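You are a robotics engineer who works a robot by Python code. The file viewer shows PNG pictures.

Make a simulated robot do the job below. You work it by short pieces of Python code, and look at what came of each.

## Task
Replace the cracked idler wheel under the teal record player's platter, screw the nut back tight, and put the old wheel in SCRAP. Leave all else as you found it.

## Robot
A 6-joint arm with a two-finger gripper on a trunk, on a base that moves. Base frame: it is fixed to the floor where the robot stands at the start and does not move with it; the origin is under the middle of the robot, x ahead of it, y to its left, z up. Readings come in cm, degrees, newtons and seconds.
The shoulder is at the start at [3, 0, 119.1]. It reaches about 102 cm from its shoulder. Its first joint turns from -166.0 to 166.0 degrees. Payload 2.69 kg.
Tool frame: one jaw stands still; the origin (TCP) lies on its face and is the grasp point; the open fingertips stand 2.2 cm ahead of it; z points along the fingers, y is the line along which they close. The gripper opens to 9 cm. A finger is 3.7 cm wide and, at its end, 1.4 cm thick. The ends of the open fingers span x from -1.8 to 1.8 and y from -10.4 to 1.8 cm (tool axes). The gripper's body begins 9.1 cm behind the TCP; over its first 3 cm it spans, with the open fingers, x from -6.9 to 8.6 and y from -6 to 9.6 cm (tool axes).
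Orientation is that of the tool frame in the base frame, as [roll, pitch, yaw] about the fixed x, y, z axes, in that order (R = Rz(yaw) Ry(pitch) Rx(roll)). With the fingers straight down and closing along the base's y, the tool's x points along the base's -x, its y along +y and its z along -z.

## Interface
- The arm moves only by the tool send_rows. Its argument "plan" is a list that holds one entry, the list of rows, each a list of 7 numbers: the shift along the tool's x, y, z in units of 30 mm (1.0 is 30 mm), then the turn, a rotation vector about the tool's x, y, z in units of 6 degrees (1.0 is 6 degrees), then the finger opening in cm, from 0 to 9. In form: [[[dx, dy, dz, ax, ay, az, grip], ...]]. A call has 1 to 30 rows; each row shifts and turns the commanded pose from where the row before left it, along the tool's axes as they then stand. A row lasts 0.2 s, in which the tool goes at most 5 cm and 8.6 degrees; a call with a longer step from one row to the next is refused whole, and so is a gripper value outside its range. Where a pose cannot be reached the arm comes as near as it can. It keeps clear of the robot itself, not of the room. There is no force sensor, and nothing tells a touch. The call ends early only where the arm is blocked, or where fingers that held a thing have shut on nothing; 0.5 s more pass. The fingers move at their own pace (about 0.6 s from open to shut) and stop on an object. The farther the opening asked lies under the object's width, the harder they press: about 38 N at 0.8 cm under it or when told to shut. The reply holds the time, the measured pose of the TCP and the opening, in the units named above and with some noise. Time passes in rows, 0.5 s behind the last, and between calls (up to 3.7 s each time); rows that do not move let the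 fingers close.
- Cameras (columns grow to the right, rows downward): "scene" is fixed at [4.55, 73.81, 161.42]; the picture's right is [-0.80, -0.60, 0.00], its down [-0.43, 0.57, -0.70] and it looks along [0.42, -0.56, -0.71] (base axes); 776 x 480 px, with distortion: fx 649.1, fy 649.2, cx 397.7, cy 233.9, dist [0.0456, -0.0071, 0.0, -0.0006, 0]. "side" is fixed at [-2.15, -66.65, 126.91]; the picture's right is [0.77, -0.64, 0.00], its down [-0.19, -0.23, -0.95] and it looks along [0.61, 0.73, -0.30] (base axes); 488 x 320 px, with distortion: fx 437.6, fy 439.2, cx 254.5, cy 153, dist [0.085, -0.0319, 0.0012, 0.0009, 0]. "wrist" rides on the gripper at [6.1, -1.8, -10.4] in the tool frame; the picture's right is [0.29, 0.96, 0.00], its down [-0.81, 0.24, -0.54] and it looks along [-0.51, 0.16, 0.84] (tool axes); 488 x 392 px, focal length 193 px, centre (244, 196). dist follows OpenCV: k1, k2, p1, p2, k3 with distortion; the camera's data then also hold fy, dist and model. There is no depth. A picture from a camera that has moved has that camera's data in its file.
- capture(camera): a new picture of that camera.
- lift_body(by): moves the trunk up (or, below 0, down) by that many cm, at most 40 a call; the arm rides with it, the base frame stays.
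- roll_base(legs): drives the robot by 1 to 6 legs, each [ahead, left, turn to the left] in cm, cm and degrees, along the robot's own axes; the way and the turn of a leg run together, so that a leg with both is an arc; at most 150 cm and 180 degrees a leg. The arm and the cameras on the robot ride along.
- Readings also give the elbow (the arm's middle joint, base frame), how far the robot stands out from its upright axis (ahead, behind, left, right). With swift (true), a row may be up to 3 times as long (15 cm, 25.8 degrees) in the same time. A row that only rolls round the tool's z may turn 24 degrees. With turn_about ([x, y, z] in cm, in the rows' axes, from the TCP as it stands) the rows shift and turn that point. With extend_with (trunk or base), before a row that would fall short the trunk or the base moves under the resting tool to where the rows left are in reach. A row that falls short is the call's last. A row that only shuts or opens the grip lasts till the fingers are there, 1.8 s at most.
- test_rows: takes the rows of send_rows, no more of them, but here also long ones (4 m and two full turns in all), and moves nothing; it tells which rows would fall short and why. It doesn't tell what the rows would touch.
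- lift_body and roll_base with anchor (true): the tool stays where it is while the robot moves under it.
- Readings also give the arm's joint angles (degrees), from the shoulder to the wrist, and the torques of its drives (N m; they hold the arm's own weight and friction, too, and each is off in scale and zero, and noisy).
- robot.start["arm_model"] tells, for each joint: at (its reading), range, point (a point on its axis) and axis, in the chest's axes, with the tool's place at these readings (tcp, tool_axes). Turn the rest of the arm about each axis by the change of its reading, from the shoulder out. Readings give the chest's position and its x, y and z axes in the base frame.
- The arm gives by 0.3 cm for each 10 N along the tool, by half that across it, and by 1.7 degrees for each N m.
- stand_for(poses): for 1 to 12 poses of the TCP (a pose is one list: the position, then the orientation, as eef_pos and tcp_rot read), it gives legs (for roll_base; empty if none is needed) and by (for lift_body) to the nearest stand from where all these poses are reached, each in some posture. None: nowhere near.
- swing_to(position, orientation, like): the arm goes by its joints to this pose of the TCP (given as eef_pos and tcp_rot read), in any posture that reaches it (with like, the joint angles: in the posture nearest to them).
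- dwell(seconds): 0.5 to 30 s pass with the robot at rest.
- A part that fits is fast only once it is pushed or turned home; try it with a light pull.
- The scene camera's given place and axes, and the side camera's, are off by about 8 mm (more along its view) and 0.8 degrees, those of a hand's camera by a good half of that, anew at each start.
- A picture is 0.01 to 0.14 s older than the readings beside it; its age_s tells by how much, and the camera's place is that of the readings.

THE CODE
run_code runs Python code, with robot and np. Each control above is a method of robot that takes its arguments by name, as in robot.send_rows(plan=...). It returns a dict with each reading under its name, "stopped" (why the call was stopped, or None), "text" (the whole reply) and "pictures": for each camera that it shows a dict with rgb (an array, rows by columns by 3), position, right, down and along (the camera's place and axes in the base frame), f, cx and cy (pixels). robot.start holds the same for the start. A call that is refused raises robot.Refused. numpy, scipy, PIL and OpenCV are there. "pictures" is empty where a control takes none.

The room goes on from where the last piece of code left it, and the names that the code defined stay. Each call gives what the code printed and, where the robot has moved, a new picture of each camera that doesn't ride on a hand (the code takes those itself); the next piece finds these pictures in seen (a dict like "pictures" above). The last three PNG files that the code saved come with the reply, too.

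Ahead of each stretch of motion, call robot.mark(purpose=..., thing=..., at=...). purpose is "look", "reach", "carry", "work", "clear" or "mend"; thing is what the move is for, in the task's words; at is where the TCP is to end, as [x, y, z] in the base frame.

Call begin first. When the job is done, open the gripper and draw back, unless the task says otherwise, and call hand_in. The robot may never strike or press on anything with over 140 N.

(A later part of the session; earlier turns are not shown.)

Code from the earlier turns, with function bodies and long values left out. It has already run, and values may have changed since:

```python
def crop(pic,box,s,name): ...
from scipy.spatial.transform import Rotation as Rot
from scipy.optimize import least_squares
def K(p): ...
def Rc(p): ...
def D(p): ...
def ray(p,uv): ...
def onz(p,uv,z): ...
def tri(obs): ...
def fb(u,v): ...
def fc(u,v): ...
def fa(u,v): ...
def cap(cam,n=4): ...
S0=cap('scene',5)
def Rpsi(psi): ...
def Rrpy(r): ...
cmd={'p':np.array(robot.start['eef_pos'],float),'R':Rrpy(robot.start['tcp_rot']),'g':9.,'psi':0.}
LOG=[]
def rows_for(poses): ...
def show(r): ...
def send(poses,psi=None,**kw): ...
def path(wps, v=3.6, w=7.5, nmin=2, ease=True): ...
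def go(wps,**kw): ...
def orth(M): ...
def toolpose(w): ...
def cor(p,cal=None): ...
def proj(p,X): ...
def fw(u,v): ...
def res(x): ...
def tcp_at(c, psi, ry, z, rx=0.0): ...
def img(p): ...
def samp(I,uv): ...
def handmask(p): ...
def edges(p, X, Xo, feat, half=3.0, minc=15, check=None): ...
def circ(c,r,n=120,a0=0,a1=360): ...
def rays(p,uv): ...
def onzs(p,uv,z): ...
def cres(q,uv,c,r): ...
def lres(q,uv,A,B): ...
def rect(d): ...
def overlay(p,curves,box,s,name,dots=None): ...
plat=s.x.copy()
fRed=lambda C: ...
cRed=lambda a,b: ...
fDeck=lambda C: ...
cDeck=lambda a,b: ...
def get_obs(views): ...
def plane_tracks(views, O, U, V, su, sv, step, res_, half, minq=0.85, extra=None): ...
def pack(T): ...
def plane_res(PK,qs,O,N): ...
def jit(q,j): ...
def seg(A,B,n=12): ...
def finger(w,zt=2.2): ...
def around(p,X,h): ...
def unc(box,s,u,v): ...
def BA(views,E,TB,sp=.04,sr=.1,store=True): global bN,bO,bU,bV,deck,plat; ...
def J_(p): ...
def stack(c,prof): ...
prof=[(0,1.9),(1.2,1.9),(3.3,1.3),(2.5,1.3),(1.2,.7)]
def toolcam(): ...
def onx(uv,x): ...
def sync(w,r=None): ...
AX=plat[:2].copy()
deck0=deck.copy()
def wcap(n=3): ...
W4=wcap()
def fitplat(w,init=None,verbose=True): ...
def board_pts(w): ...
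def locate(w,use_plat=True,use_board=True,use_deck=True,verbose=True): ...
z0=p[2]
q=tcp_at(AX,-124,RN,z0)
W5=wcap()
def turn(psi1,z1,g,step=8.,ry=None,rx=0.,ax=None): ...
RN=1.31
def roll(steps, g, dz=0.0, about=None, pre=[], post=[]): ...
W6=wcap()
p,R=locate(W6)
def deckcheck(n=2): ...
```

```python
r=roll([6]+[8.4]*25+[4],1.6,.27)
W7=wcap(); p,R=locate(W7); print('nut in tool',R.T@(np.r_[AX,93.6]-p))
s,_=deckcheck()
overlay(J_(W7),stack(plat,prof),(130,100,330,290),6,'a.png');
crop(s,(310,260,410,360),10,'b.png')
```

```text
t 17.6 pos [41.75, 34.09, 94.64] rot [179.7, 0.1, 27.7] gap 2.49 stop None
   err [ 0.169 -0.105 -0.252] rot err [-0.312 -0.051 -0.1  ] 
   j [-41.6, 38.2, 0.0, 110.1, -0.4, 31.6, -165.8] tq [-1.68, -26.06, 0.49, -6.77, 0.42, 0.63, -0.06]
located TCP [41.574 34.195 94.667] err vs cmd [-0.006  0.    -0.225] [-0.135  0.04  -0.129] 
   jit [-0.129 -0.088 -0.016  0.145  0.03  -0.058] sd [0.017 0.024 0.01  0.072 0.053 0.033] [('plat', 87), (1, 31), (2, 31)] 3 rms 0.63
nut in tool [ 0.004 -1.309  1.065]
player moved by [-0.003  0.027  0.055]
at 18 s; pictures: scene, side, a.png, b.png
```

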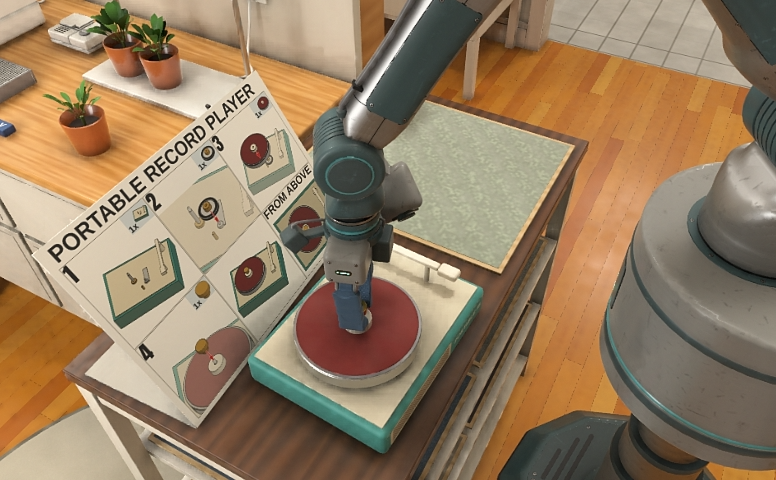

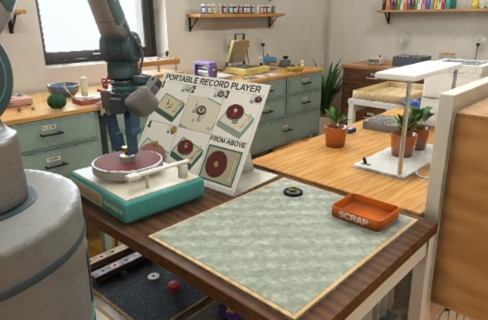

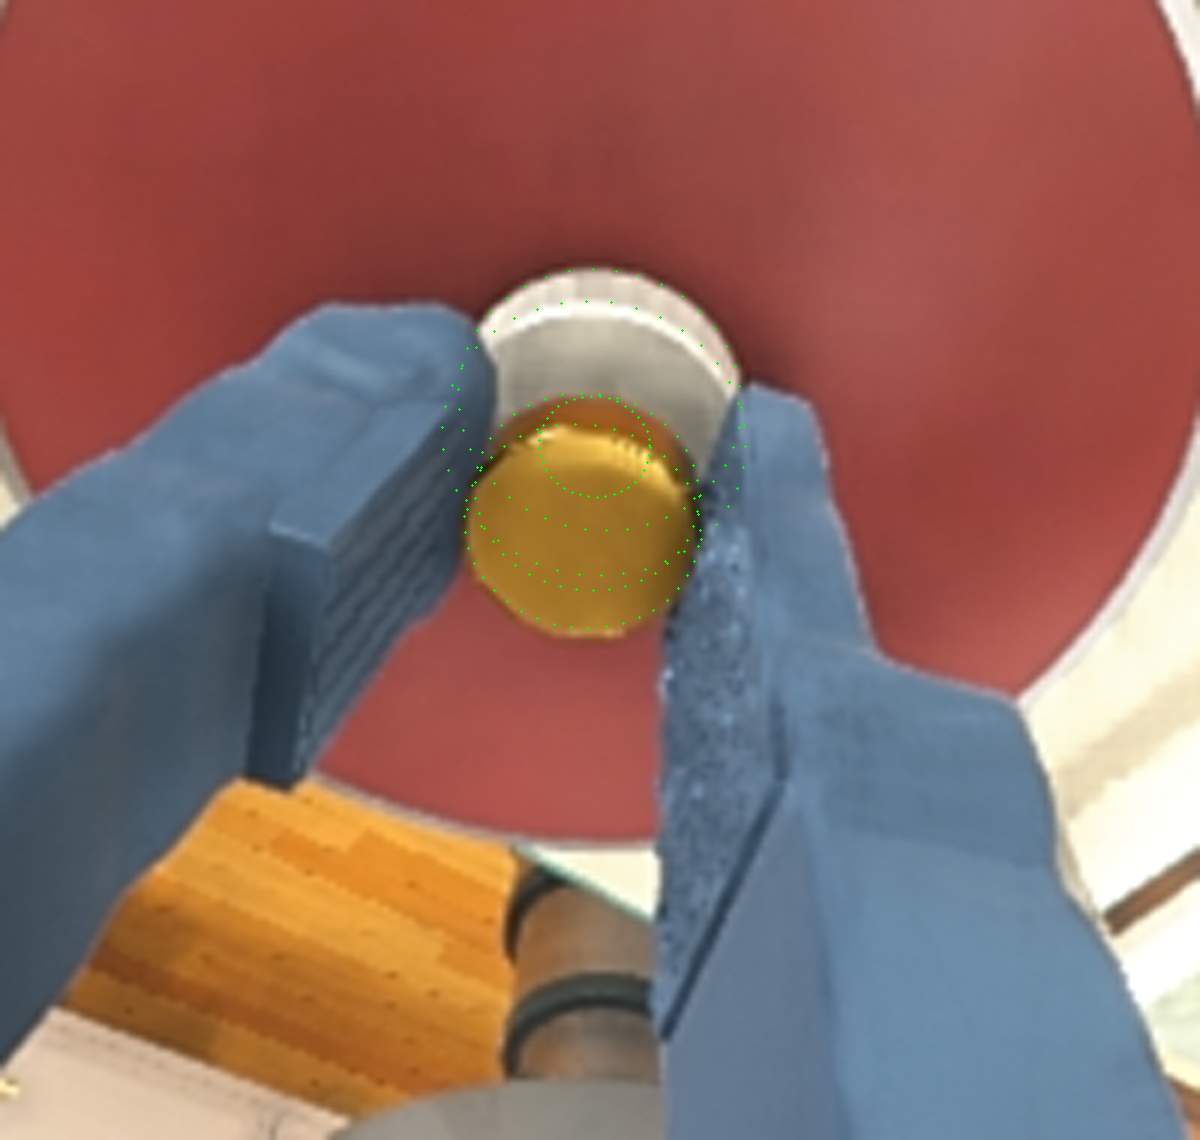

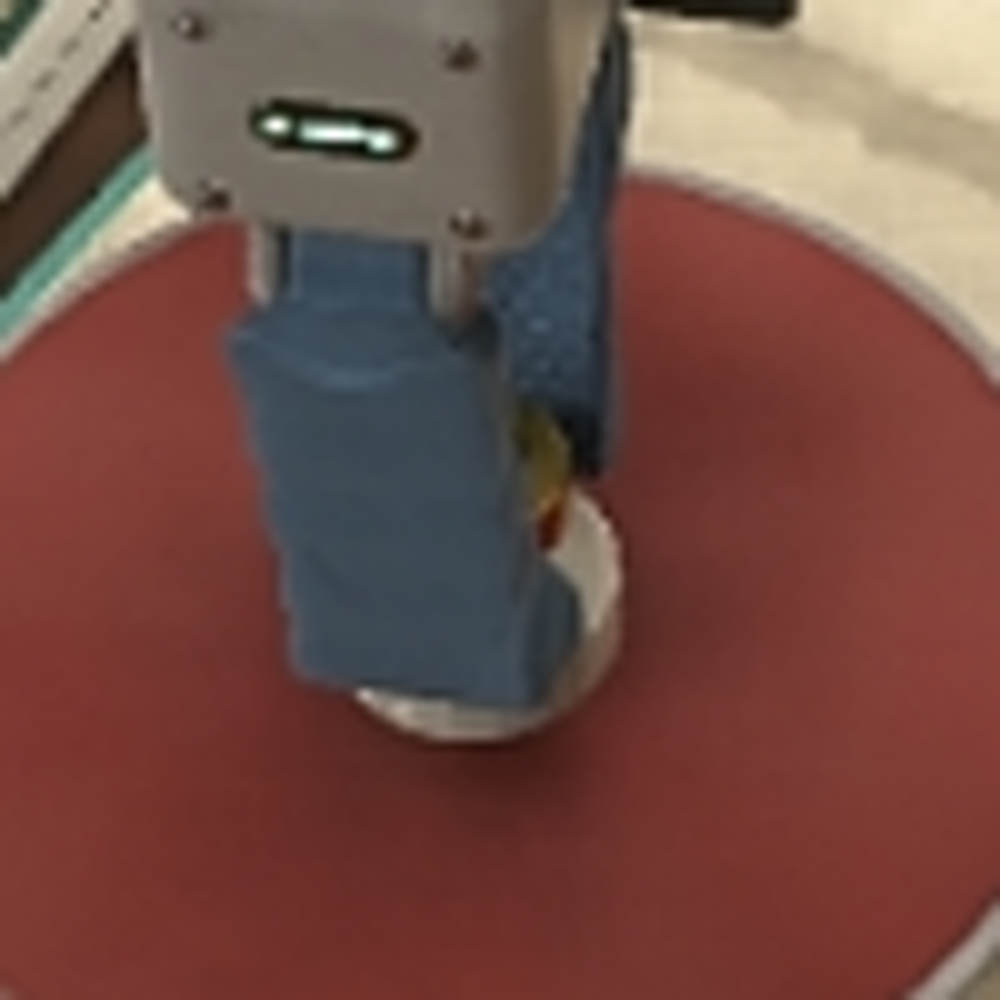

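```python
def rewind(psi1,z1,ry=1.78,g=3.8,step=18.,ryend=1.5):
    s0=cmd['psi']; c=(cmd['p']+cmd['R']@[0,-RN,0])[:2]
    poses=[(tcp_at(c,s0,RN,z1),Rpsi(s0),g),(tcp_at(c,s0,RN+.1,z1),Rpsi(s0),g),(tcp_at(c,s0,ry,z1),Rpsi(s0),g)]
    n=int(np.ceil(abs(psi1-s0)/step))+2; w=np.ones(n); w[[0,-1]]=.3; w[[1,-2]]=.7
    ss=s0+(psi1-s0)*np.cumsum(w)/w.sum()
    for i,s in enumerate(ss): poses.append((tcp_at(c,s,ry if i<n-1 else ryend,z1),Rpsi(s),g))
    return send(poses,psi1,swift=True)
r=rewind(-125,94.68)
W8=wcap(); p,R=locate(W8); print('nut in tool',R.T@(np.r_[AX,93.7]-p))
overlay(J_(W8),stack(plat,prof),(130,100,330,290),6,'a.png');
```

```text
t 22.8 pos [42.45, 34.61, 94.57] rot [179.9, -0.1, 54.7] gap 3.82 stop None
   err [ 0.252  0.117 -0.11 ] rot err [ 0.024 -0.139 -0.3  ] 
   j [-41.4, 39.1, 0.0, 108.5, -0.3, 32.1, 166.9] tq [-0.67, -22.59, 0.52, -6.7, -0.01, 0.12, 0.09]
located TCP [42.298 34.642 94.565] err vs cmd [ 0.099  0.149 -0.115] [ 0.093 -0.172 -0.375] 
   jit [-0.086 -0.256 -0.049  0.117  0.005 -0.088] sd [0.014 0.018 0.011 0.054 0.039 0.019] [('plat', 87), (1, 32), (2, 27), (3, 3)] 20 rms 0.58
nut in tool [-0.192 -1.496  0.862]
at 23 s; pictures: scene, side, a.png
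```

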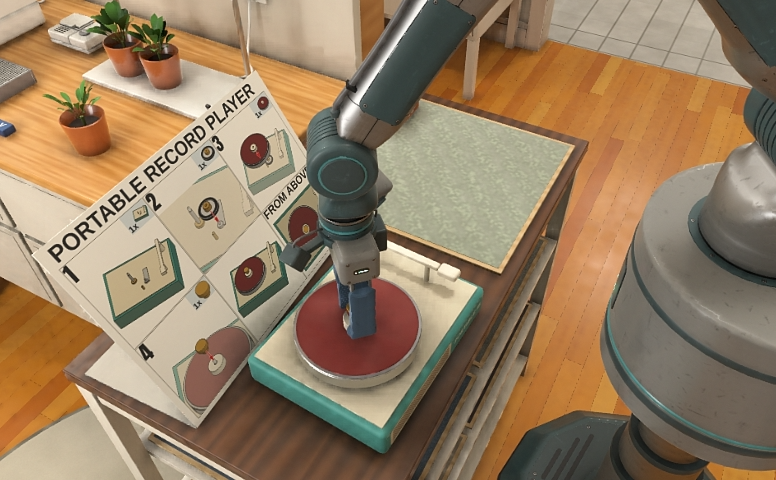

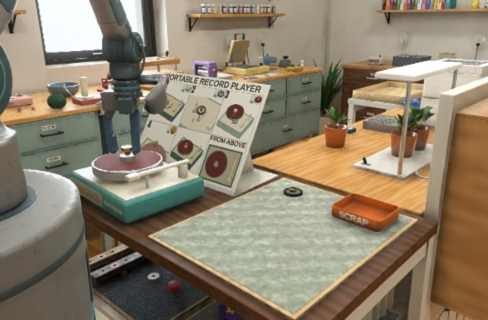

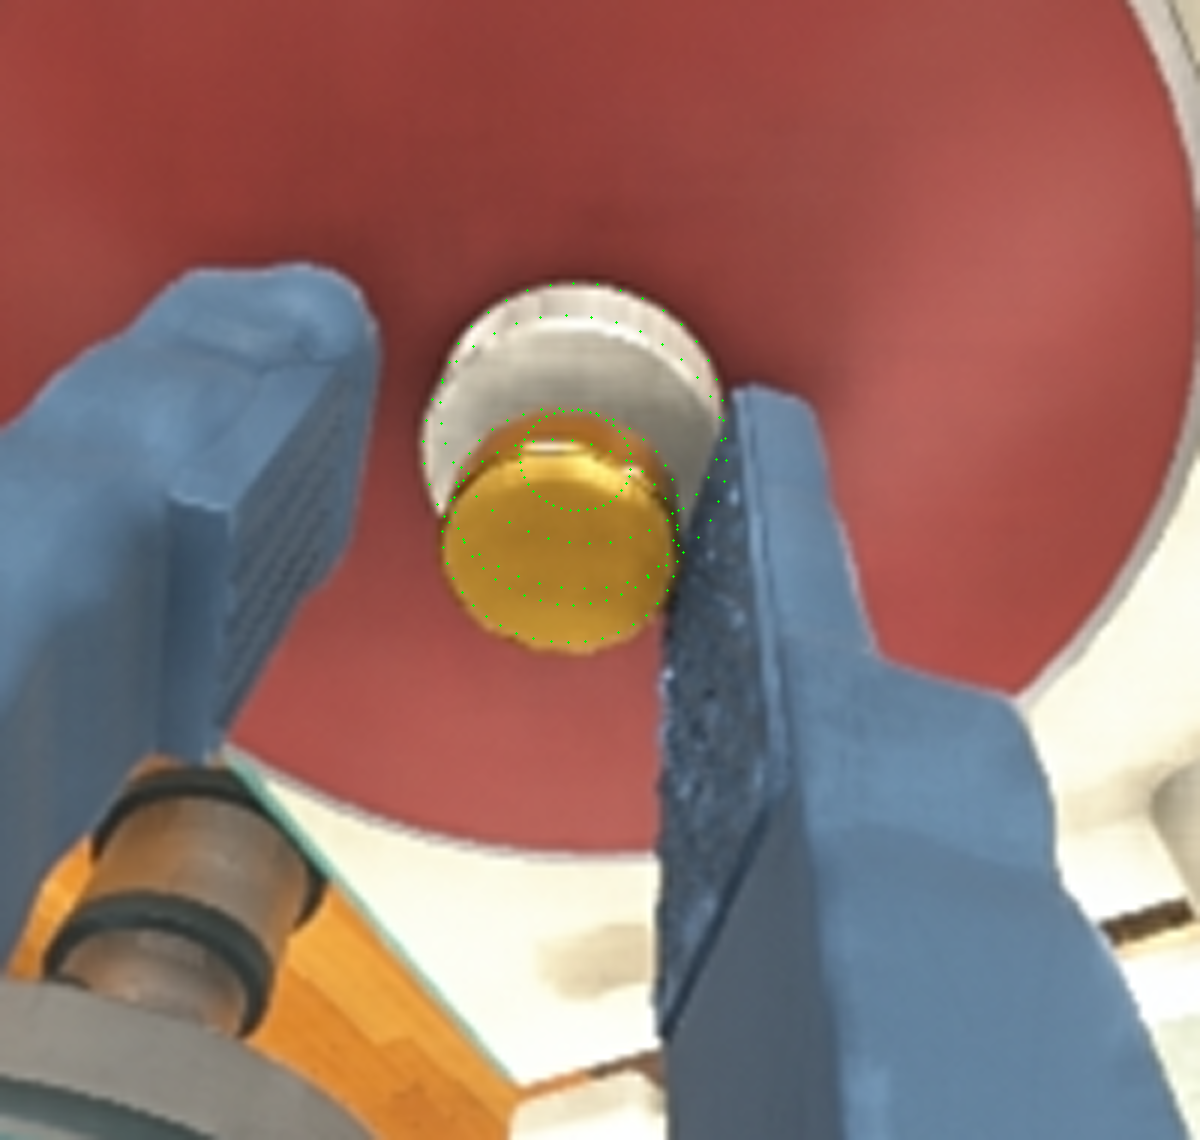

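```python
def resync(p,R=None):
    cmd['p']=p.copy()
    if R is not None:
        d=Rot.from_matrix(R@cmd['R'].T).as_rotvec(degrees=True)[2]; cmd['psi']+=d; cmd['R']=Rpsi(cmd['psi'])
resync(p,R); s0=cmd['psi']
q=tcp_at(AX,s0,RN,94.6)
r=send([(q,Rpsi(s0),3.2),(q,Rpsi(s0),1.6)],s0)
W9=wcap(2); p,R=locate(W9); t=R.T@(np.r_[AX,93.7]-p); print('nut in tool',t); zg=p[2]
turned=331.8
for k,dz in enumerate([.25,.04,.04]):
    r=roll([6]+[8.4]*12+[4],1.6,dz,about=[t[0],-RN,0]); turned+=110.8
    w=wcap(2); p,R=locate(w); print('turned',turned,'rise',p[2]-zg,'asked',cmd['p'][2]-94.6)
    if p[2]-zg>.04*(k+1)+.11 or r['stopped']: break
W10=w; s,_=deckcheck()
overlay(J_(W10),stack(plat,prof),(130,100,330,290),6,'a.png');
crop(s,(310,260,410,360),10,'b.png')
```

```text
t 23.5 pos [42.12, 34.49, 94.6] rot [179.4, 0.0, 54.6] gap 2.54 stop None
   err [ 0.082 -0.105  0.   ] rot err [-0.347 -0.489 -0.025] 
   j [-41.7, 38.7, 0.0, 109.2, -0.9, 31.7, 167.7] tq [-2.19, -22.89, 0.5, -4.91, 0.37, 0.58, 0.06]
located TCP [42.    34.566 94.605] err vs cmd [-0.037 -0.029  0.005] [-0.161 -0.409  0.012] 
   jit [-0.018 -0.076 -0.087  0.117  0.034 -0.104] sd [0.014 0.017 0.01  0.053 0.038 0.018] [('plat', 87), (1, 22), (2, 26), (3, 5)] 19 rms 0.46
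nut in tool [ 0.044 -1.303  0.895]
t 26.9 pos [41.35, 36.52, 94.64] rot [179.8, 0.2, 166.1] gap 2.49 stop None
   err [-0.018 -0.126 -0.21 ] rot err [ 0.145 -0.243  0.676] 
   j [-43.6, 39.2, 0.0, 107.9, -0.1, 32.3, 57.5] tq [-0.86, -27.53, 0.36, -8.17, 0.29, 0.99, 0.06]
located TCP [41.317 36.602 94.668] err vs cmd [-0.05  -0.044 -0.182] [ 0.251 -0.264  0.672] 
   jit [-0.092  0.097  0.098  0.071  0.104 -0.016] sd [0.011 0.011 0.01  0.027 0.031 0.018] [('plat', 88), (2, 37), (3, 27)] 35 rms 0.62
turned 442.6 rise 0.06331722774665138 asked 0.24999999999995737
t 30.1 pos [39.83, 35.1, 94.73] rot [179.6, 0.2, -83.2] gap 2.54 stop None
   err [ 0.142 -0.191 -0.16 ] rot err [0.153 0.42  0.576] 
   j [-43.5, 37.5, 0.0, 111.6, 0.7, 30.8, -53.9] tq [-1.86, -26.71, 0.59, -6.44, 0.26, 1.38, 0.0]
located TCP [39.676 35.219 94.687] err vs cmd [-0.012 -0.072 -0.203] [0.275 0.362 0.528] 
   jit [-0.312  0.033 -0.058 -0.03  -0.061 -0.035] sd [0.017 0.019 0.01  0.065 0.051 0.03 ] [('plat', 86), (1, 20), (3, 21)] 10 rms 0.51
turned 553.4 rise 0.0815885369179341 asked 0.28999999999999204
t 33.1 pos [41.69, 34.09, 94.7] rot [179.8, 0.1, 27.4] gap 2.49 stop None
   err [ 0.139 -0.112 -0.23 ] rot err [-0.224 -0.003  0.375] 
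   j [-41.6, 38.0, 0.0, 110.4, -0.5, 31.4, -165.4] tq [-1.56, -26.53, 0.52, -6.03, 0.12, 1.06, 0.02]
located TCP [41.532 34.163 94.734] err vs cmd [-0.019 -0.039 -0.196] [-0.096 -0.057  0.279] 
   jit [-0.15  -0.056 -0.019  0.166 -0.014 -0.02 ] sd [0.016 0.024 0.01  0.073 0.051 0.033] [('plat', 87), (1, 31), (2, 31)] 3 rms 0.51
turned 664.1999999999999 rise 0.12857311253370085 asked 0.3300000000000267
player moved by [-0.006  0.02   0.074]
at 33 s; pictures: scene, side, a.png, b.png
```

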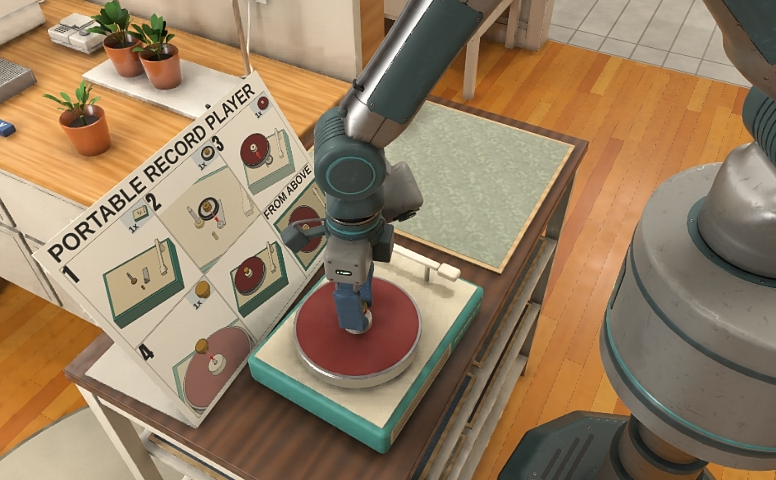

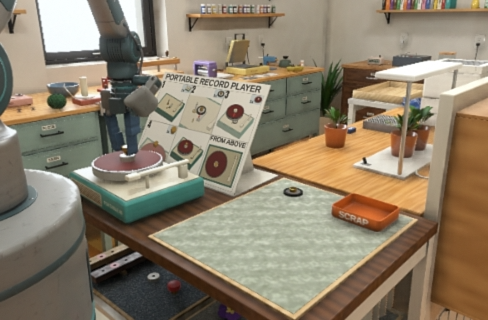

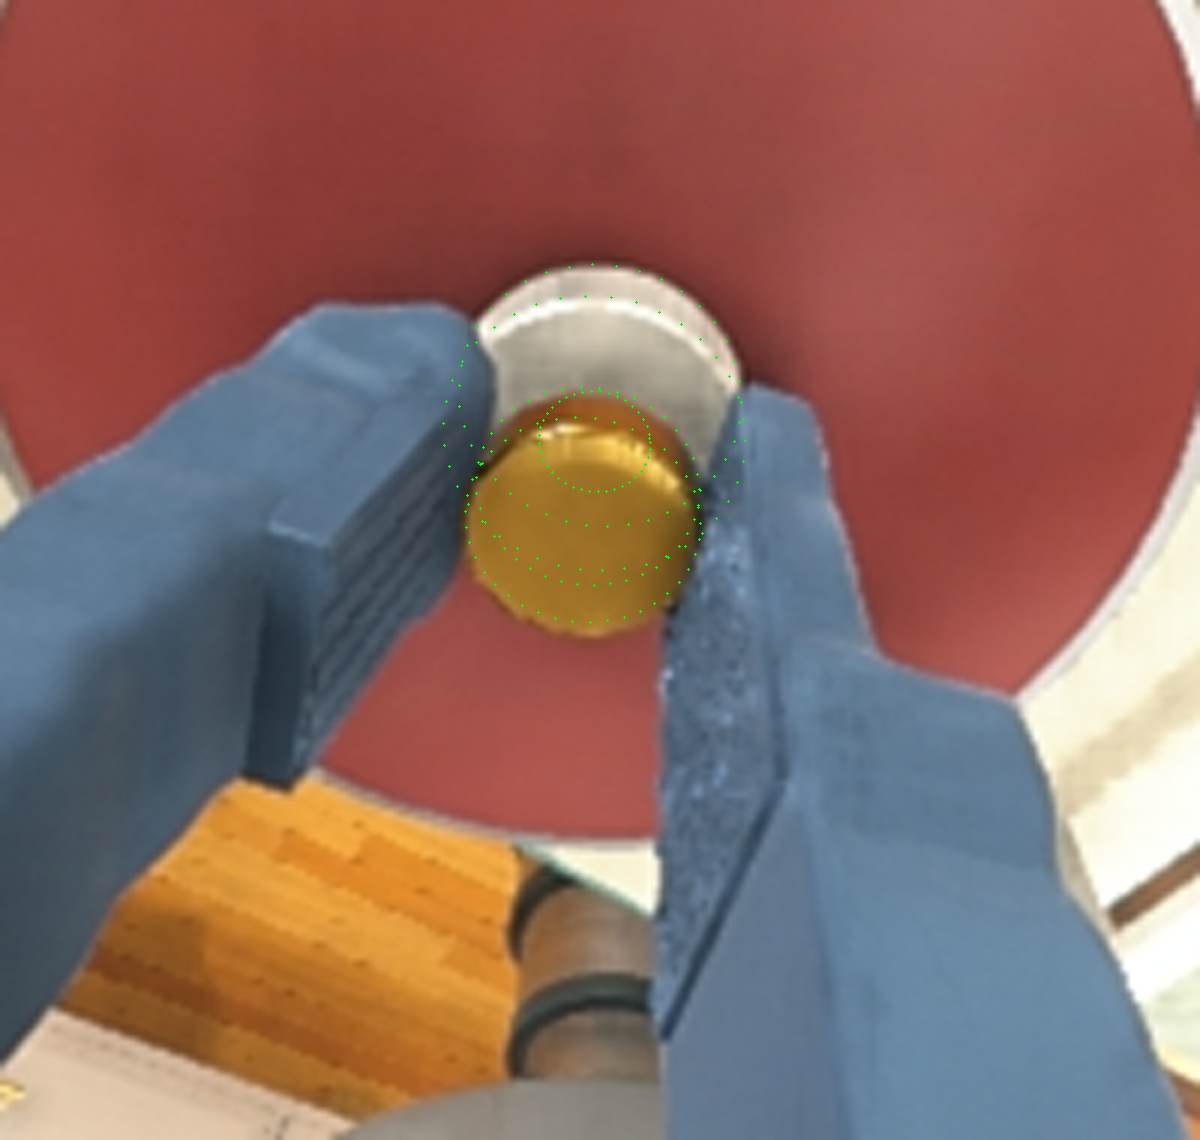

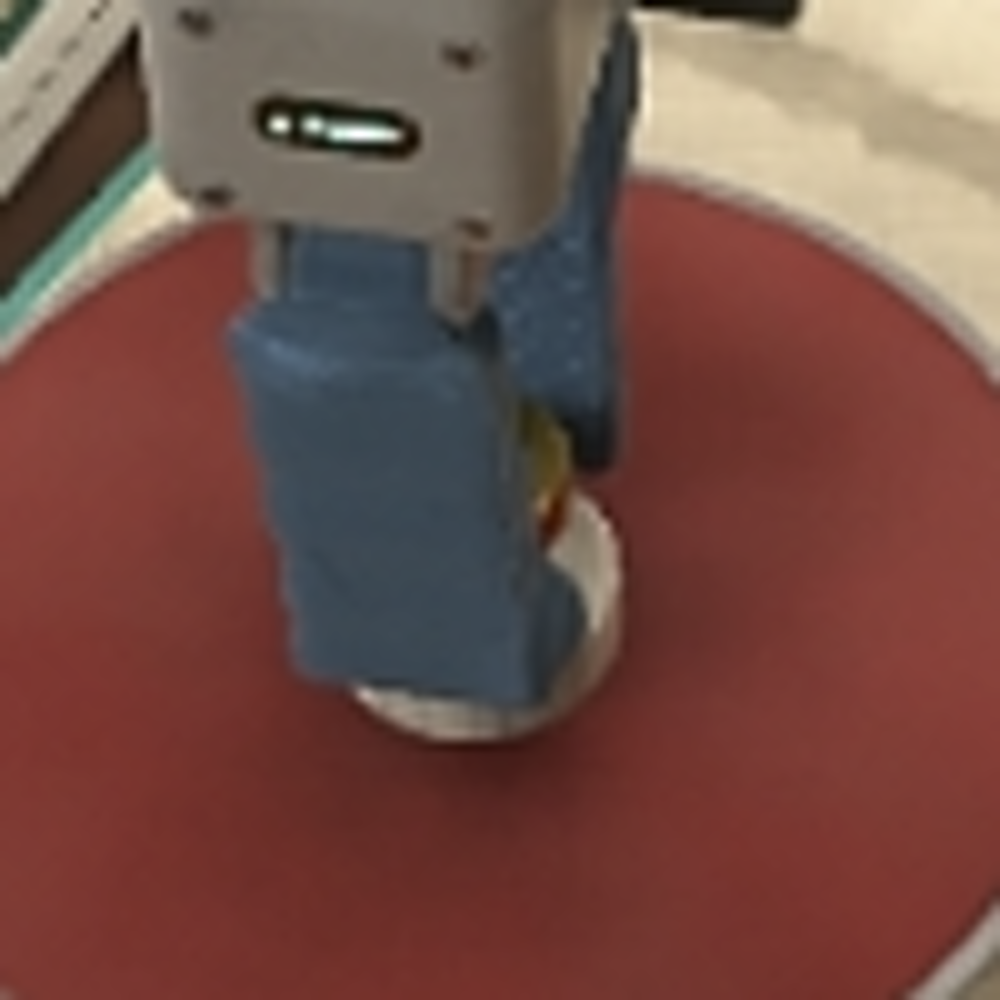

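```python
r=rewind(-125,94.8)
w=wcap(2); p,R=locate(w); print('nut in tool',R.T@(np.r_[AX,93.8]-p))
resync(p); s0=cmd['psi']
q=tcp_at(AX,s0,RN+.03,94.7,rx=-.04)
r=send([(q,Rpsi(s0),3.2),(q,Rpsi(s0),1.6)],s0)
W11=wcap(2); p,R=locate(W11); t=R.T@(np.r_[AX,93.8]-p); print('nut in tool',t); zg=p[2]
for k,dz in enumerate([.25,.04,.04]):
    r=roll([6]+[8.4]*12+[4],1.6,dz,about=[t[0],-RN,0]); turned+=110.8
    w=wcap(2); p,R=locate(w); print('turned',turned,'rise',p[2]-zg,'asked',cmd['p'][2]-94.7)
    if p[2]-zg>.04*(k+1)+.10 or r['stopped']: break
W12=w; s,_=deckcheck()
overlay(J_(W12),stack(plat,prof),(130,100,330,290),6,'a.png');
crop(s,(310,260,410,360),10,'b.png')
```

```text
t 38.3 pos [42.14, 34.32, 94.77] rot [-179.9, -0.1, 55.3] gap 3.82 stop None
   err [-0.045 -0.189 -0.03 ] rot err [0.139 0.025 0.3  ] 
   j [-41.3, 38.5, 0.0, 109.2, 0.0, 32.0, 166.0] tq [0.15, -22.99, 0.47, -6.02, 0.15, 0.13, -0.07]
located TCP [42.027 34.445 94.791] err vs cmd [-0.158 -0.064 -0.009] [ 0.167 -0.08   0.257] 
   jit [-0.127 -0.074 -0.019  0.055  0.014 -0.092] sd [0.013 0.017 0.009 0.052 0.037 0.018] [('plat', 88), (1, 31), (2, 26), (3, 10)] 20 rms 0.61
nut in tool [ 0.141 -1.386  0.992]
t 38.9 pos [42.17, 34.59, 94.73] rot [179.8, 0.2, 55.4] gap 2.48 stop None
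   err [ 0.08  -0.028  0.03 ] rot err [-0.278 -0.05   0.4  ] 
   j [-41.6, 38.9, 0.0, 108.6, -0.4, 32.3, 166.5] tq [-0.12, -22.4, 0.39, -7.77, -0.07, -0.58, -0.02]
located TCP [42.074 34.652 94.699] err vs cmd [-0.016  0.035 -0.001] [-0.097 -0.105  0.304] 
   jit [-0.168 -0.098  0.082  0.048  0.    -0.094] sd [0.014 0.017 0.01  0.054 0.04  0.019] [('plat', 86), (1, 25), (2, 26), (3, 5)] 20 rms 0.62
nut in tool [-0.052 -1.31   0.896]
t 42.2 pos [41.31, 36.53, 94.76] rot [-179.9, 0.2, 166.5] gap 2.48 stop None
   err [ 0.052 -0.079 -0.19 ] rot err [-0.145 -0.17   0.7  ] 
   j [-43.8, 39.3, 0.0, 107.5, -0.3, 33.0, 57.6] tq [-0.85, -27.8, 0.17, -9.38, 0.28, -0.32, -0.06]
located TCP [41.221 36.638 94.758] err vs cmd [-0.037  0.029 -0.192] [-0.118 -0.066  0.658] 
   jit [-0.151  0.1   -0.009 -0.007  0.101 -0.034] sd [0.011 0.011 0.01  0.027 0.03  0.017] [('plat', 88), (2, 37), (3, 34)] 34 rms 0.58
turned 774.9999999999999 rise 0.059110060336138304 asked 0.24999999999995737
t 45.3 pos [39.94, 35.14, 94.7] rot [180.0, 0.2, -83.1] gap 2.48 stop None
   err [ 0.248  0.016 -0.29 ] rot err [0.199 0.024 0.3  ] 
   j [-43.5, 37.3, 0.0, 111.8, 0.4, 30.5, -53.8] tq [-1.01, -24.16, 0.47, -6.37, -0.01, 0.9, 0.02]
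located TCP [39.683 35.125 94.763] err vs cmd [-0.009  0.001 -0.227] [0.393 0.042 0.304] 
   jit [-0.347 -0.047 -0.069  0.098  0.03   0.022] sd [0.018 0.018 0.009 0.062 0.05  0.031] [('plat', 86), (1, 23), (3, 21)] 8 rms 0.5
turned 885.7999999999998 rise 0.0642619032345948 asked 0.28999999999999204
t 48.5 pos [41.83, 34.18, 94.81] rot [-179.9, 0.1, 28.0] gap 2.48 stop None
   err [ 0.194 -0.007 -0.22 ] rot err [0.042 0.135 0.6  ] 
   j [-41.4, 38.1, 0.0, 110.0, 0.1, 31.8, -166.7] tq [1.54, -25.83, 0.97, -6.74, -0.44, 0.83, -0.06]
located TCP [41.637 34.208 94.797] err vs cmd [ 0.001  0.02  -0.233] [0.046 0.174 0.49 ] 
   jit [-0.168 -0.13  -0.064  0.198  0.076  0.022] sd [0.017 0.024 0.01  0.075 0.056 0.035] [('plat', 86), (1, 32), (2, 31)] 3 rms 0.56
turned 996.5999999999998 rise 0.0977617836028628 asked 0.3300000000000267
player moved by [-0.006  0.019  0.08 ]
at 48 s; pictures: scene, side, a.png, b.png
```

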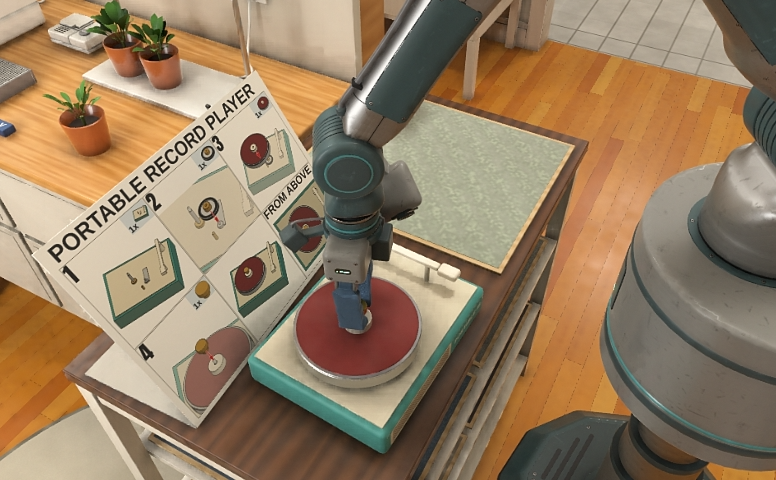

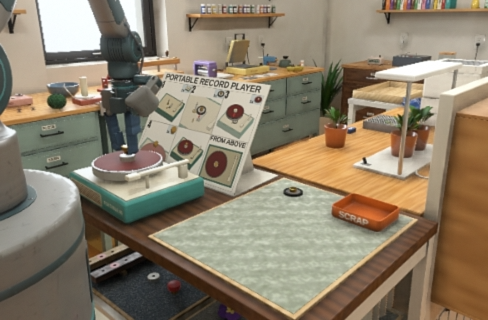

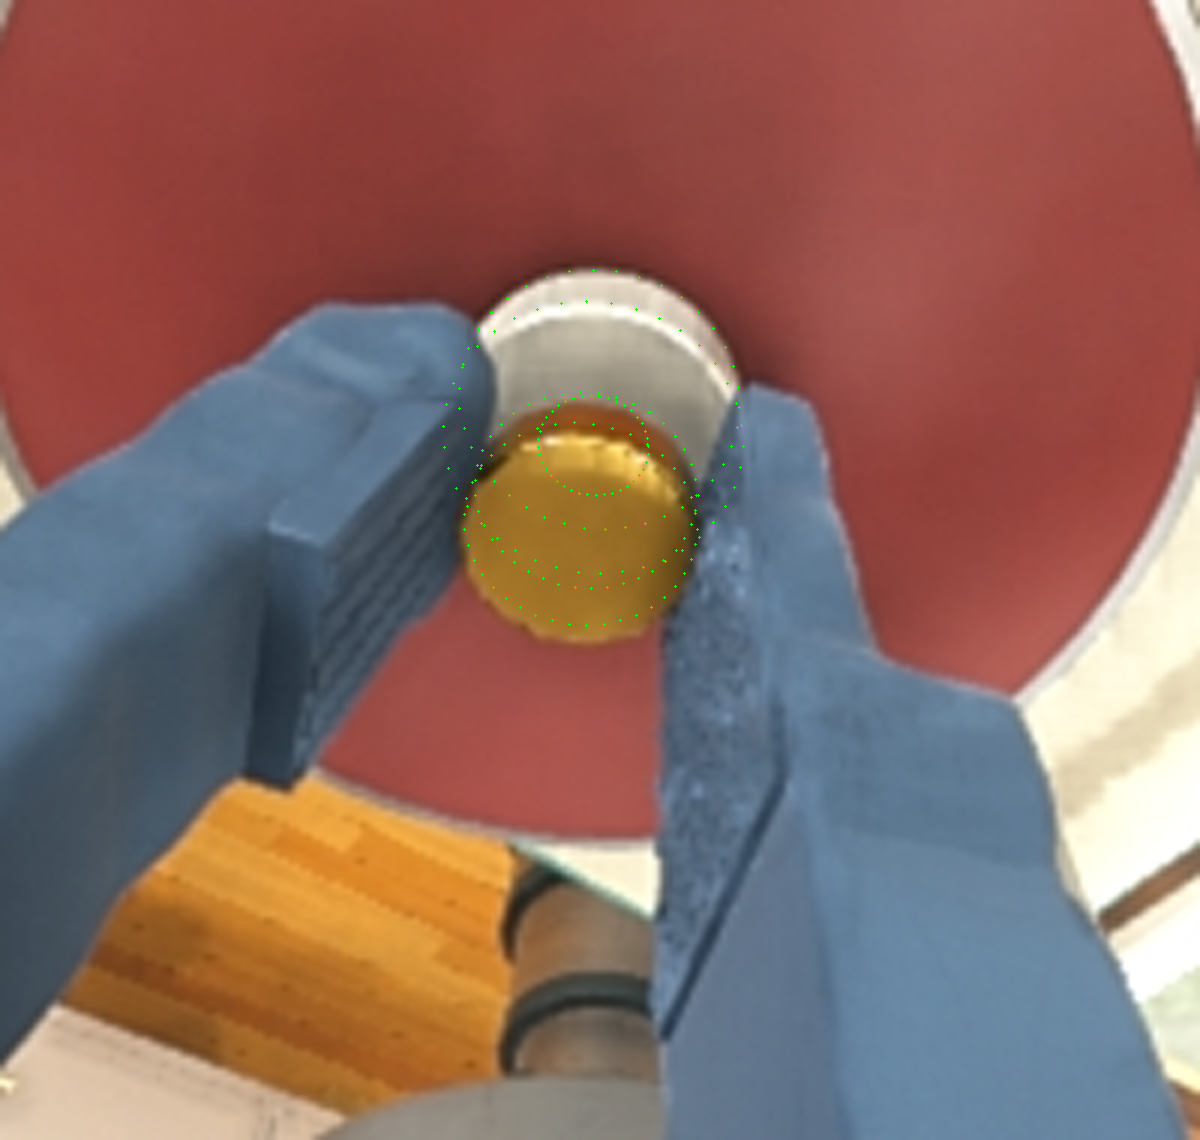

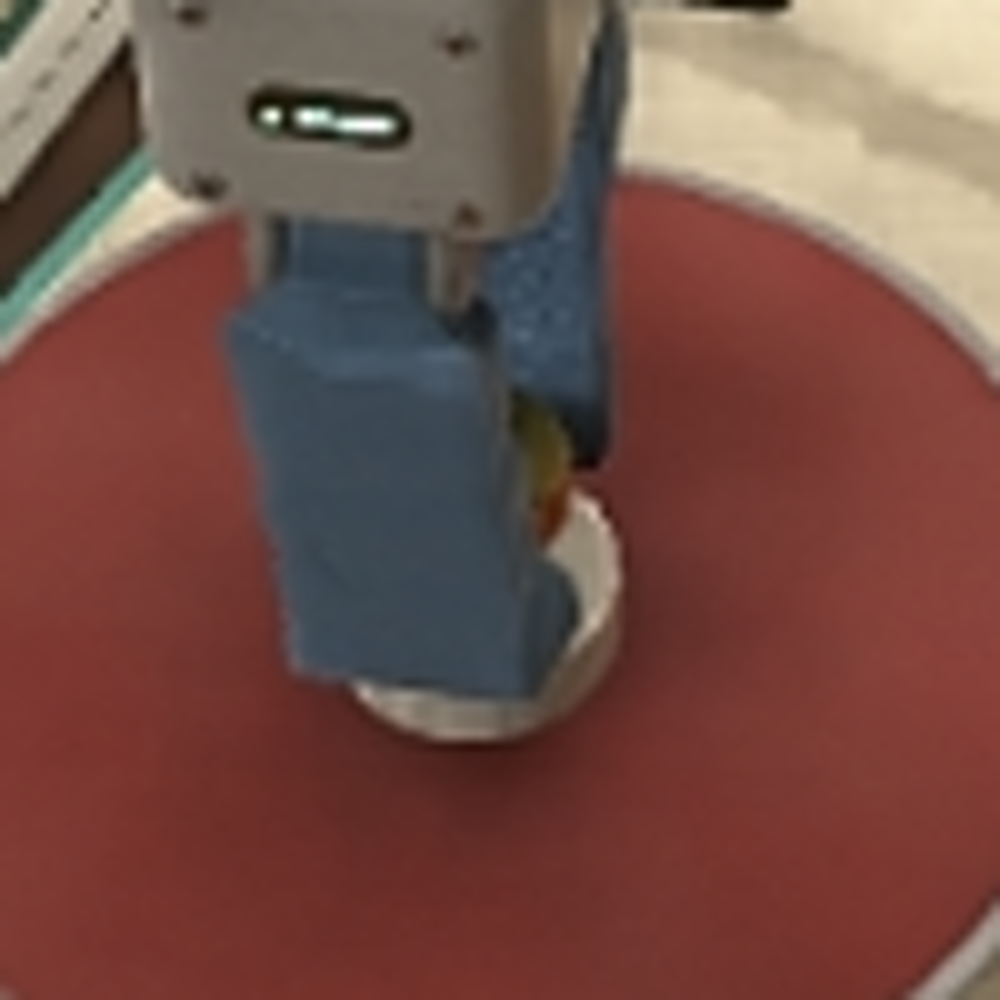

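```python
def nutz(w,z=94.1,verbose=False):
    v=J_(w); v['mask']=handmask(w); q=cor(v); a=np.degrees(np.arctan2(*(AX-q['position'][:2])[::-1]))
    for h in (3,1.5):
        e=edges(v,circ([*AX,z],1.3,30,a-45,a+45),circ([*AX,z],1.4,30,a-45,a+45),lambda C:C[:,1]-C[:,2],h,15)
        s=least_squares(lambda x:cres(q,e,np.r_[AX,x[0]],1.3),[z],loss='soft_l1',f_scale=.2); z=s.x[0]
    return round(z,3),len(e)
for n,w in dict(W4=W4,W5=W5,W6=W6,W7=W7,W8=W8,W9=W9,W10=W10,W11=W11,W12=W12).items(): print(n,nutz(w),toolpose(J_(w))[0][2])
```

```text
W4 (np.float64(93.972), 30) 94.51138547739271
W5 (np.float64(93.987), 27) 94.5722284893116
W6 (np.float64(94.092), 18) 94.62492706507663
W7 (np.float64(94.083), 27) 94.66722557473625
W8 (np.float64(94.082), 30) 94.5649562866272
W9 (np.float64(94.08), 27) 94.6050094502663
W10 (np.float64(94.171), 27) 94.7335825628
W11 (np.float64(94.157), 27) 94.6989416754004
W12 (np.float64(94.262), 28) 94.79670345900327
at 48 s; pictures: none, as the robot has not moved
```

```python
def regrip(psi,z):
    r=rewind(psi,z+.08)
    w=wcap(2); p,R=locate(w,verbose=False); print('nut in tool',R.T@(np.r_[AX,z-.9]-p))
    resync(p); s0=cmd['psi']; q=tcp_at(AX,s0,RN+.02,z)
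    r=send([(q,Rpsi(s0),3.2),(q,Rpsi(s0),1.6)],s0)
    w=wcap(2); p,R=locate(w,verbose=False); t=R.T@(np.r_[AX,z-.9]-p); print('nut in tool',t,'top',nutz(w,z-.6),'tcp z',p[2]); return w,p,t
W13,p,t=regrip(-125,94.8); zg=p[2]
for k,dz in enumerate([.25,.04,.04]):
    r=roll([6]+[8.4]*12+[4],1.6,dz,about=[t[0],-RN,0]); turned+=110.8
    w=wcap(2); p,R=locate(w,verbose=False); print('turned',turned,'rise',p[2]-zg,'asked',cmd['p'][2]-94.8)
    if p[2]-zg>.035*(k+1)+.09 or r['stopped']: break
W14=w; s,_=deckcheck()
overlay(J_(W14),stack(plat,prof),(130,100,330,290),6,'a.png');
crop(s,(310,260,410,360),10,'b.png')
```

```text
t 53.8 pos [42.35, 34.36, 94.93] rot [-179.9, 0.0, 55.6] gap 3.78 stop None
   err [ 0.088 -0.13   0.05 ] rot err [0.057 0.082 0.6  ] 
   j [-41.1, 38.6, 0.0, 108.8, 0.3, 32.4, 165.3] tq [-0.25, -22.59, 0.14, -6.67, 0.09, 0.16, -0.02]
nut in tool [ 0.002 -1.595  1.009]
t 54.5 pos [42.17, 34.6, 94.88] rot [179.9, 0.0, 55.6] gap 2.52 stop None
   err [0.111 0.009 0.08 ] rot err [-0.057 -0.082  0.6  ] 
   j [-41.5, 38.6, 0.0, 108.9, -0.2, 32.3, 166.0] tq [0.96, -22.46, 0.32, -5.99, -0.21, 0.44, -0.05]
nut in tool [-0.008 -1.311  0.944] top (np.float64(94.25), 27) tcp z 94.84575774802772
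t 57.9 pos [41.44, 36.53, 94.94] rot [179.9, 0.2, 166.7] gap 2.52 stop None
   err [ 0.145 -0.077 -0.11 ] rot err [ 0.05  -0.218  0.9  ] 
   j [-43.7, 39.2, 0.0, 107.5, -0.2, 33.0, 57.1] tq [-2.68, -25.76, 0.2, -9.46, 0.45, -0.63, 0.01]
turned 1107.3999999999999 rise 0.05916276493640282 asked 0.24999999999995737
t 61.0 pos [39.96, 34.97, 94.94] rot [179.8, 0.0, -82.7] gap 2.48 stop None
   err [ 0.279 -0.207 -0.15 ] rot err [-0.024  0.199  0.7  ] 
   j [-43.6, 37.5, 0.0, 111.2, 0.3, 31.3, -54.0] tq [-0.04, -23.62, 0.14, -7.95, 0.26, -0.58, 0.05]
turned 1218.1999999999998 rise 0.06509679149503711 asked 0.28999999999999204
t 64.1 pos [41.71, 34.1, 94.92] rot [180.0, 0.1, 27.9] gap 2.53 stop None
   err [ 0.119 -0.076 -0.21 ] rot err [-0.046  0.089  0.5  ] 
   j [-41.4, 38.0, 0.0, 109.9, 0.0, 32.0, -166.6] tq [1.98, -23.4, 0.73, -6.57, -0.25, 0.43, -0.1]
turned 1328.9999999999998 rise 0.09524034218065935 asked 0.3300000000000267
player moved by [-0.007  0.025  0.071]
at 64 s; pictures: scene, side, a.png, b.png
```

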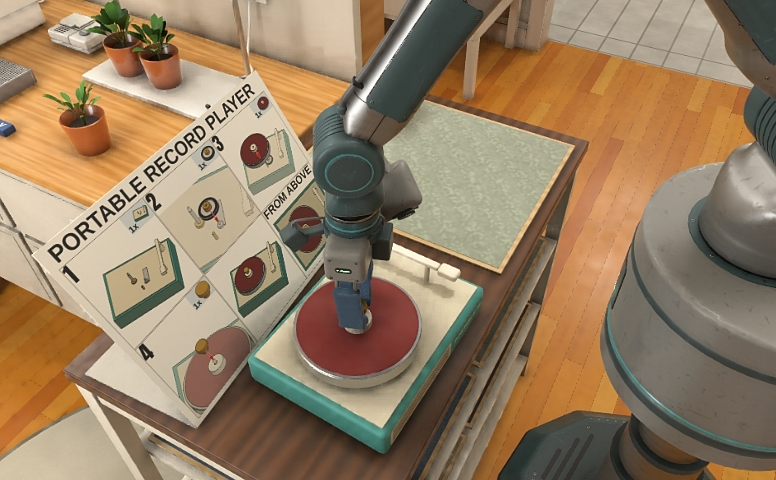

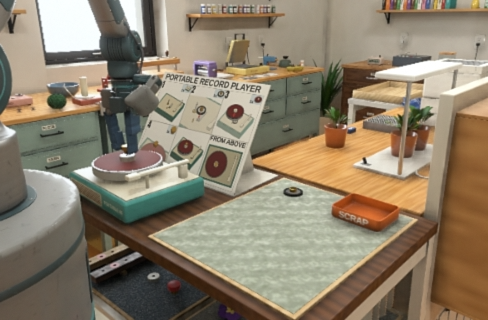

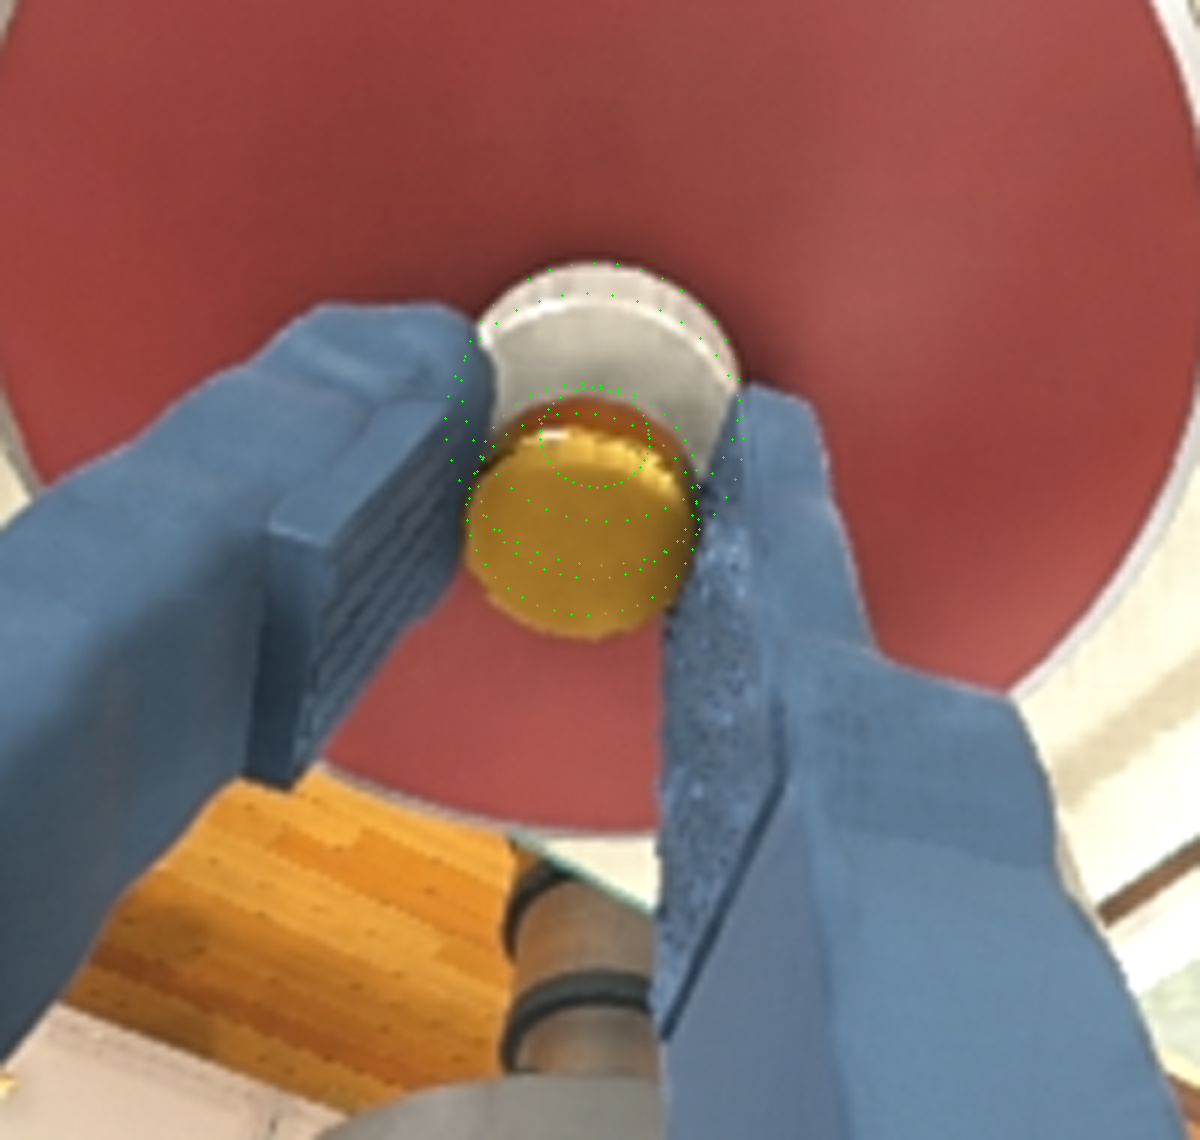

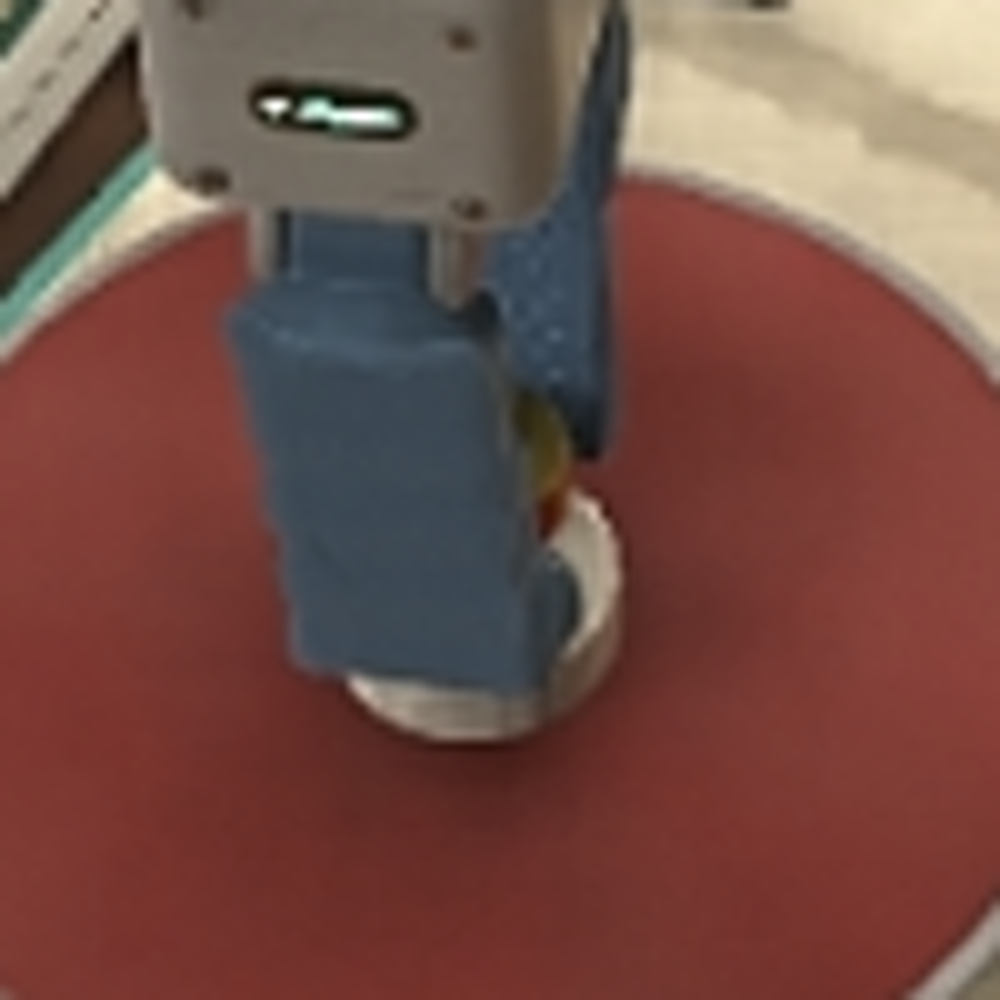

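```python
z1=p[2]
r=send([(cmd['p']+[0,0,.18],cmd['R'],1.6)])
w=wcap(2); p,R=locate(w); print('rise',p[2]-z1); print(r['text'])
```

```text
t 64.3 pos [41.7, 34.1, 94.92] rot [179.9, 0.1, 27.9] gap 2.53 stop None
   err [ 0.109 -0.076 -0.39 ] rot err [-0.135  0.042  0.5  ] 
   j [-41.4, 38.0, 0.0, 109.9, -0.1, 32.0, -166.4] tq [0.49, -24.67, 0.5, -6.59, -0.02, 0.34, 0.02]
located TCP [41.597 34.185 94.941] err vs cmd [ 0.005  0.009 -0.369] [0.01  0.173 0.467] 
   jit [-0.177 -0.039  0.058  0.168  0.005  0.026] sd [0.016 0.024 0.01  0.073 0.052 0.034] [('plat', 85), (1, 31), (2, 31)] 3 rms 0.55
rise 0.0004360308869877372
time: 64.3
eef_pos: [41.7, 34.1, 94.92]
tcp_rot: [179.9, 0.1, 27.9]
finger_gap: 2.53
joint angles: [-41.4, 38.0, 0.0, 109.9, -0.1, 32.0, -166.4]
joint torques: [0.49, -24.67, 0.5, -6.59, -0.02, 0.34, 0.02]
elbow: [24.15, 18.54, 148.53]
joints allow a turn about the tool's z of: [340.0, 0.0]
trunk travel left (down, up): [-25.9, 28.1]
robot x, y, heading: [0.01, -0.19, -0.1]
stands out: [48.6, 27.0, 41.1, 27.0]
chest position: [0.35, 0.33, 118.96]
chest axes: [[1.0, 0.0, -0.0025], [0.0, 1.0, -0.0024], [0.0025, 0.0024, 1.0]]
at 64 s; pictures: scene, side
```

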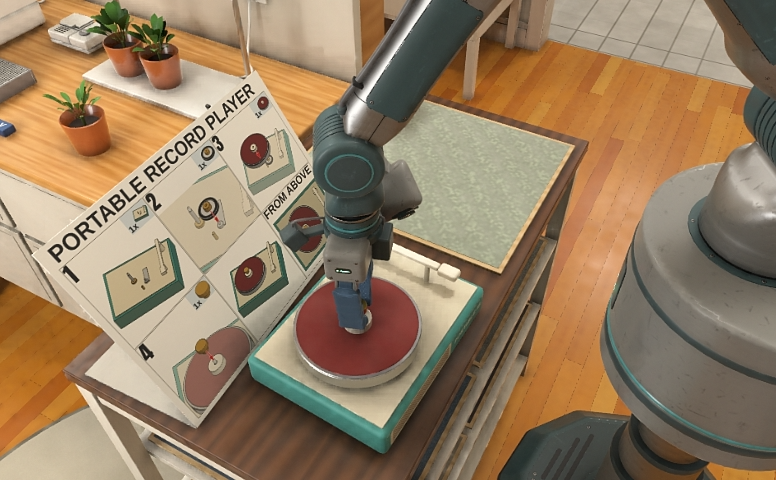

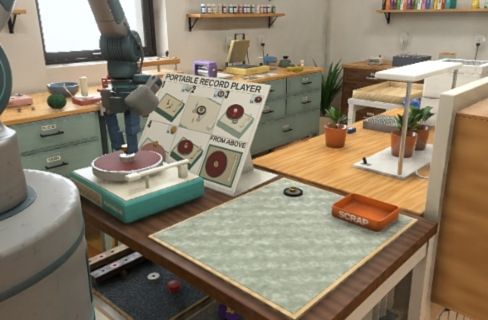

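```python
w=wcap(2); p,R=locate(w); print('rise',p[2]-z1, nutz(w,94.35)); print(w['rs'][0])
```

```text
located TCP [41.596 34.184 94.94 ] err vs cmd [ 0.005  0.008 -0.37 ] [0.011 0.173 0.453] 
   jit [-0.177 -0.04   0.057  0.168  0.006  0.011] sd [0.016 0.024 0.01  0.073 0.051 0.033] [('plat', 85), (1, 30), (2, 31)] 3 rms 0.54
rise -0.0007351272490581096 (np.float64(94.361), 28)
{'stopped': None, 'text': 'taken', 'taken': ''}
at 64 s; pictures: none, as the robot has not moved
```

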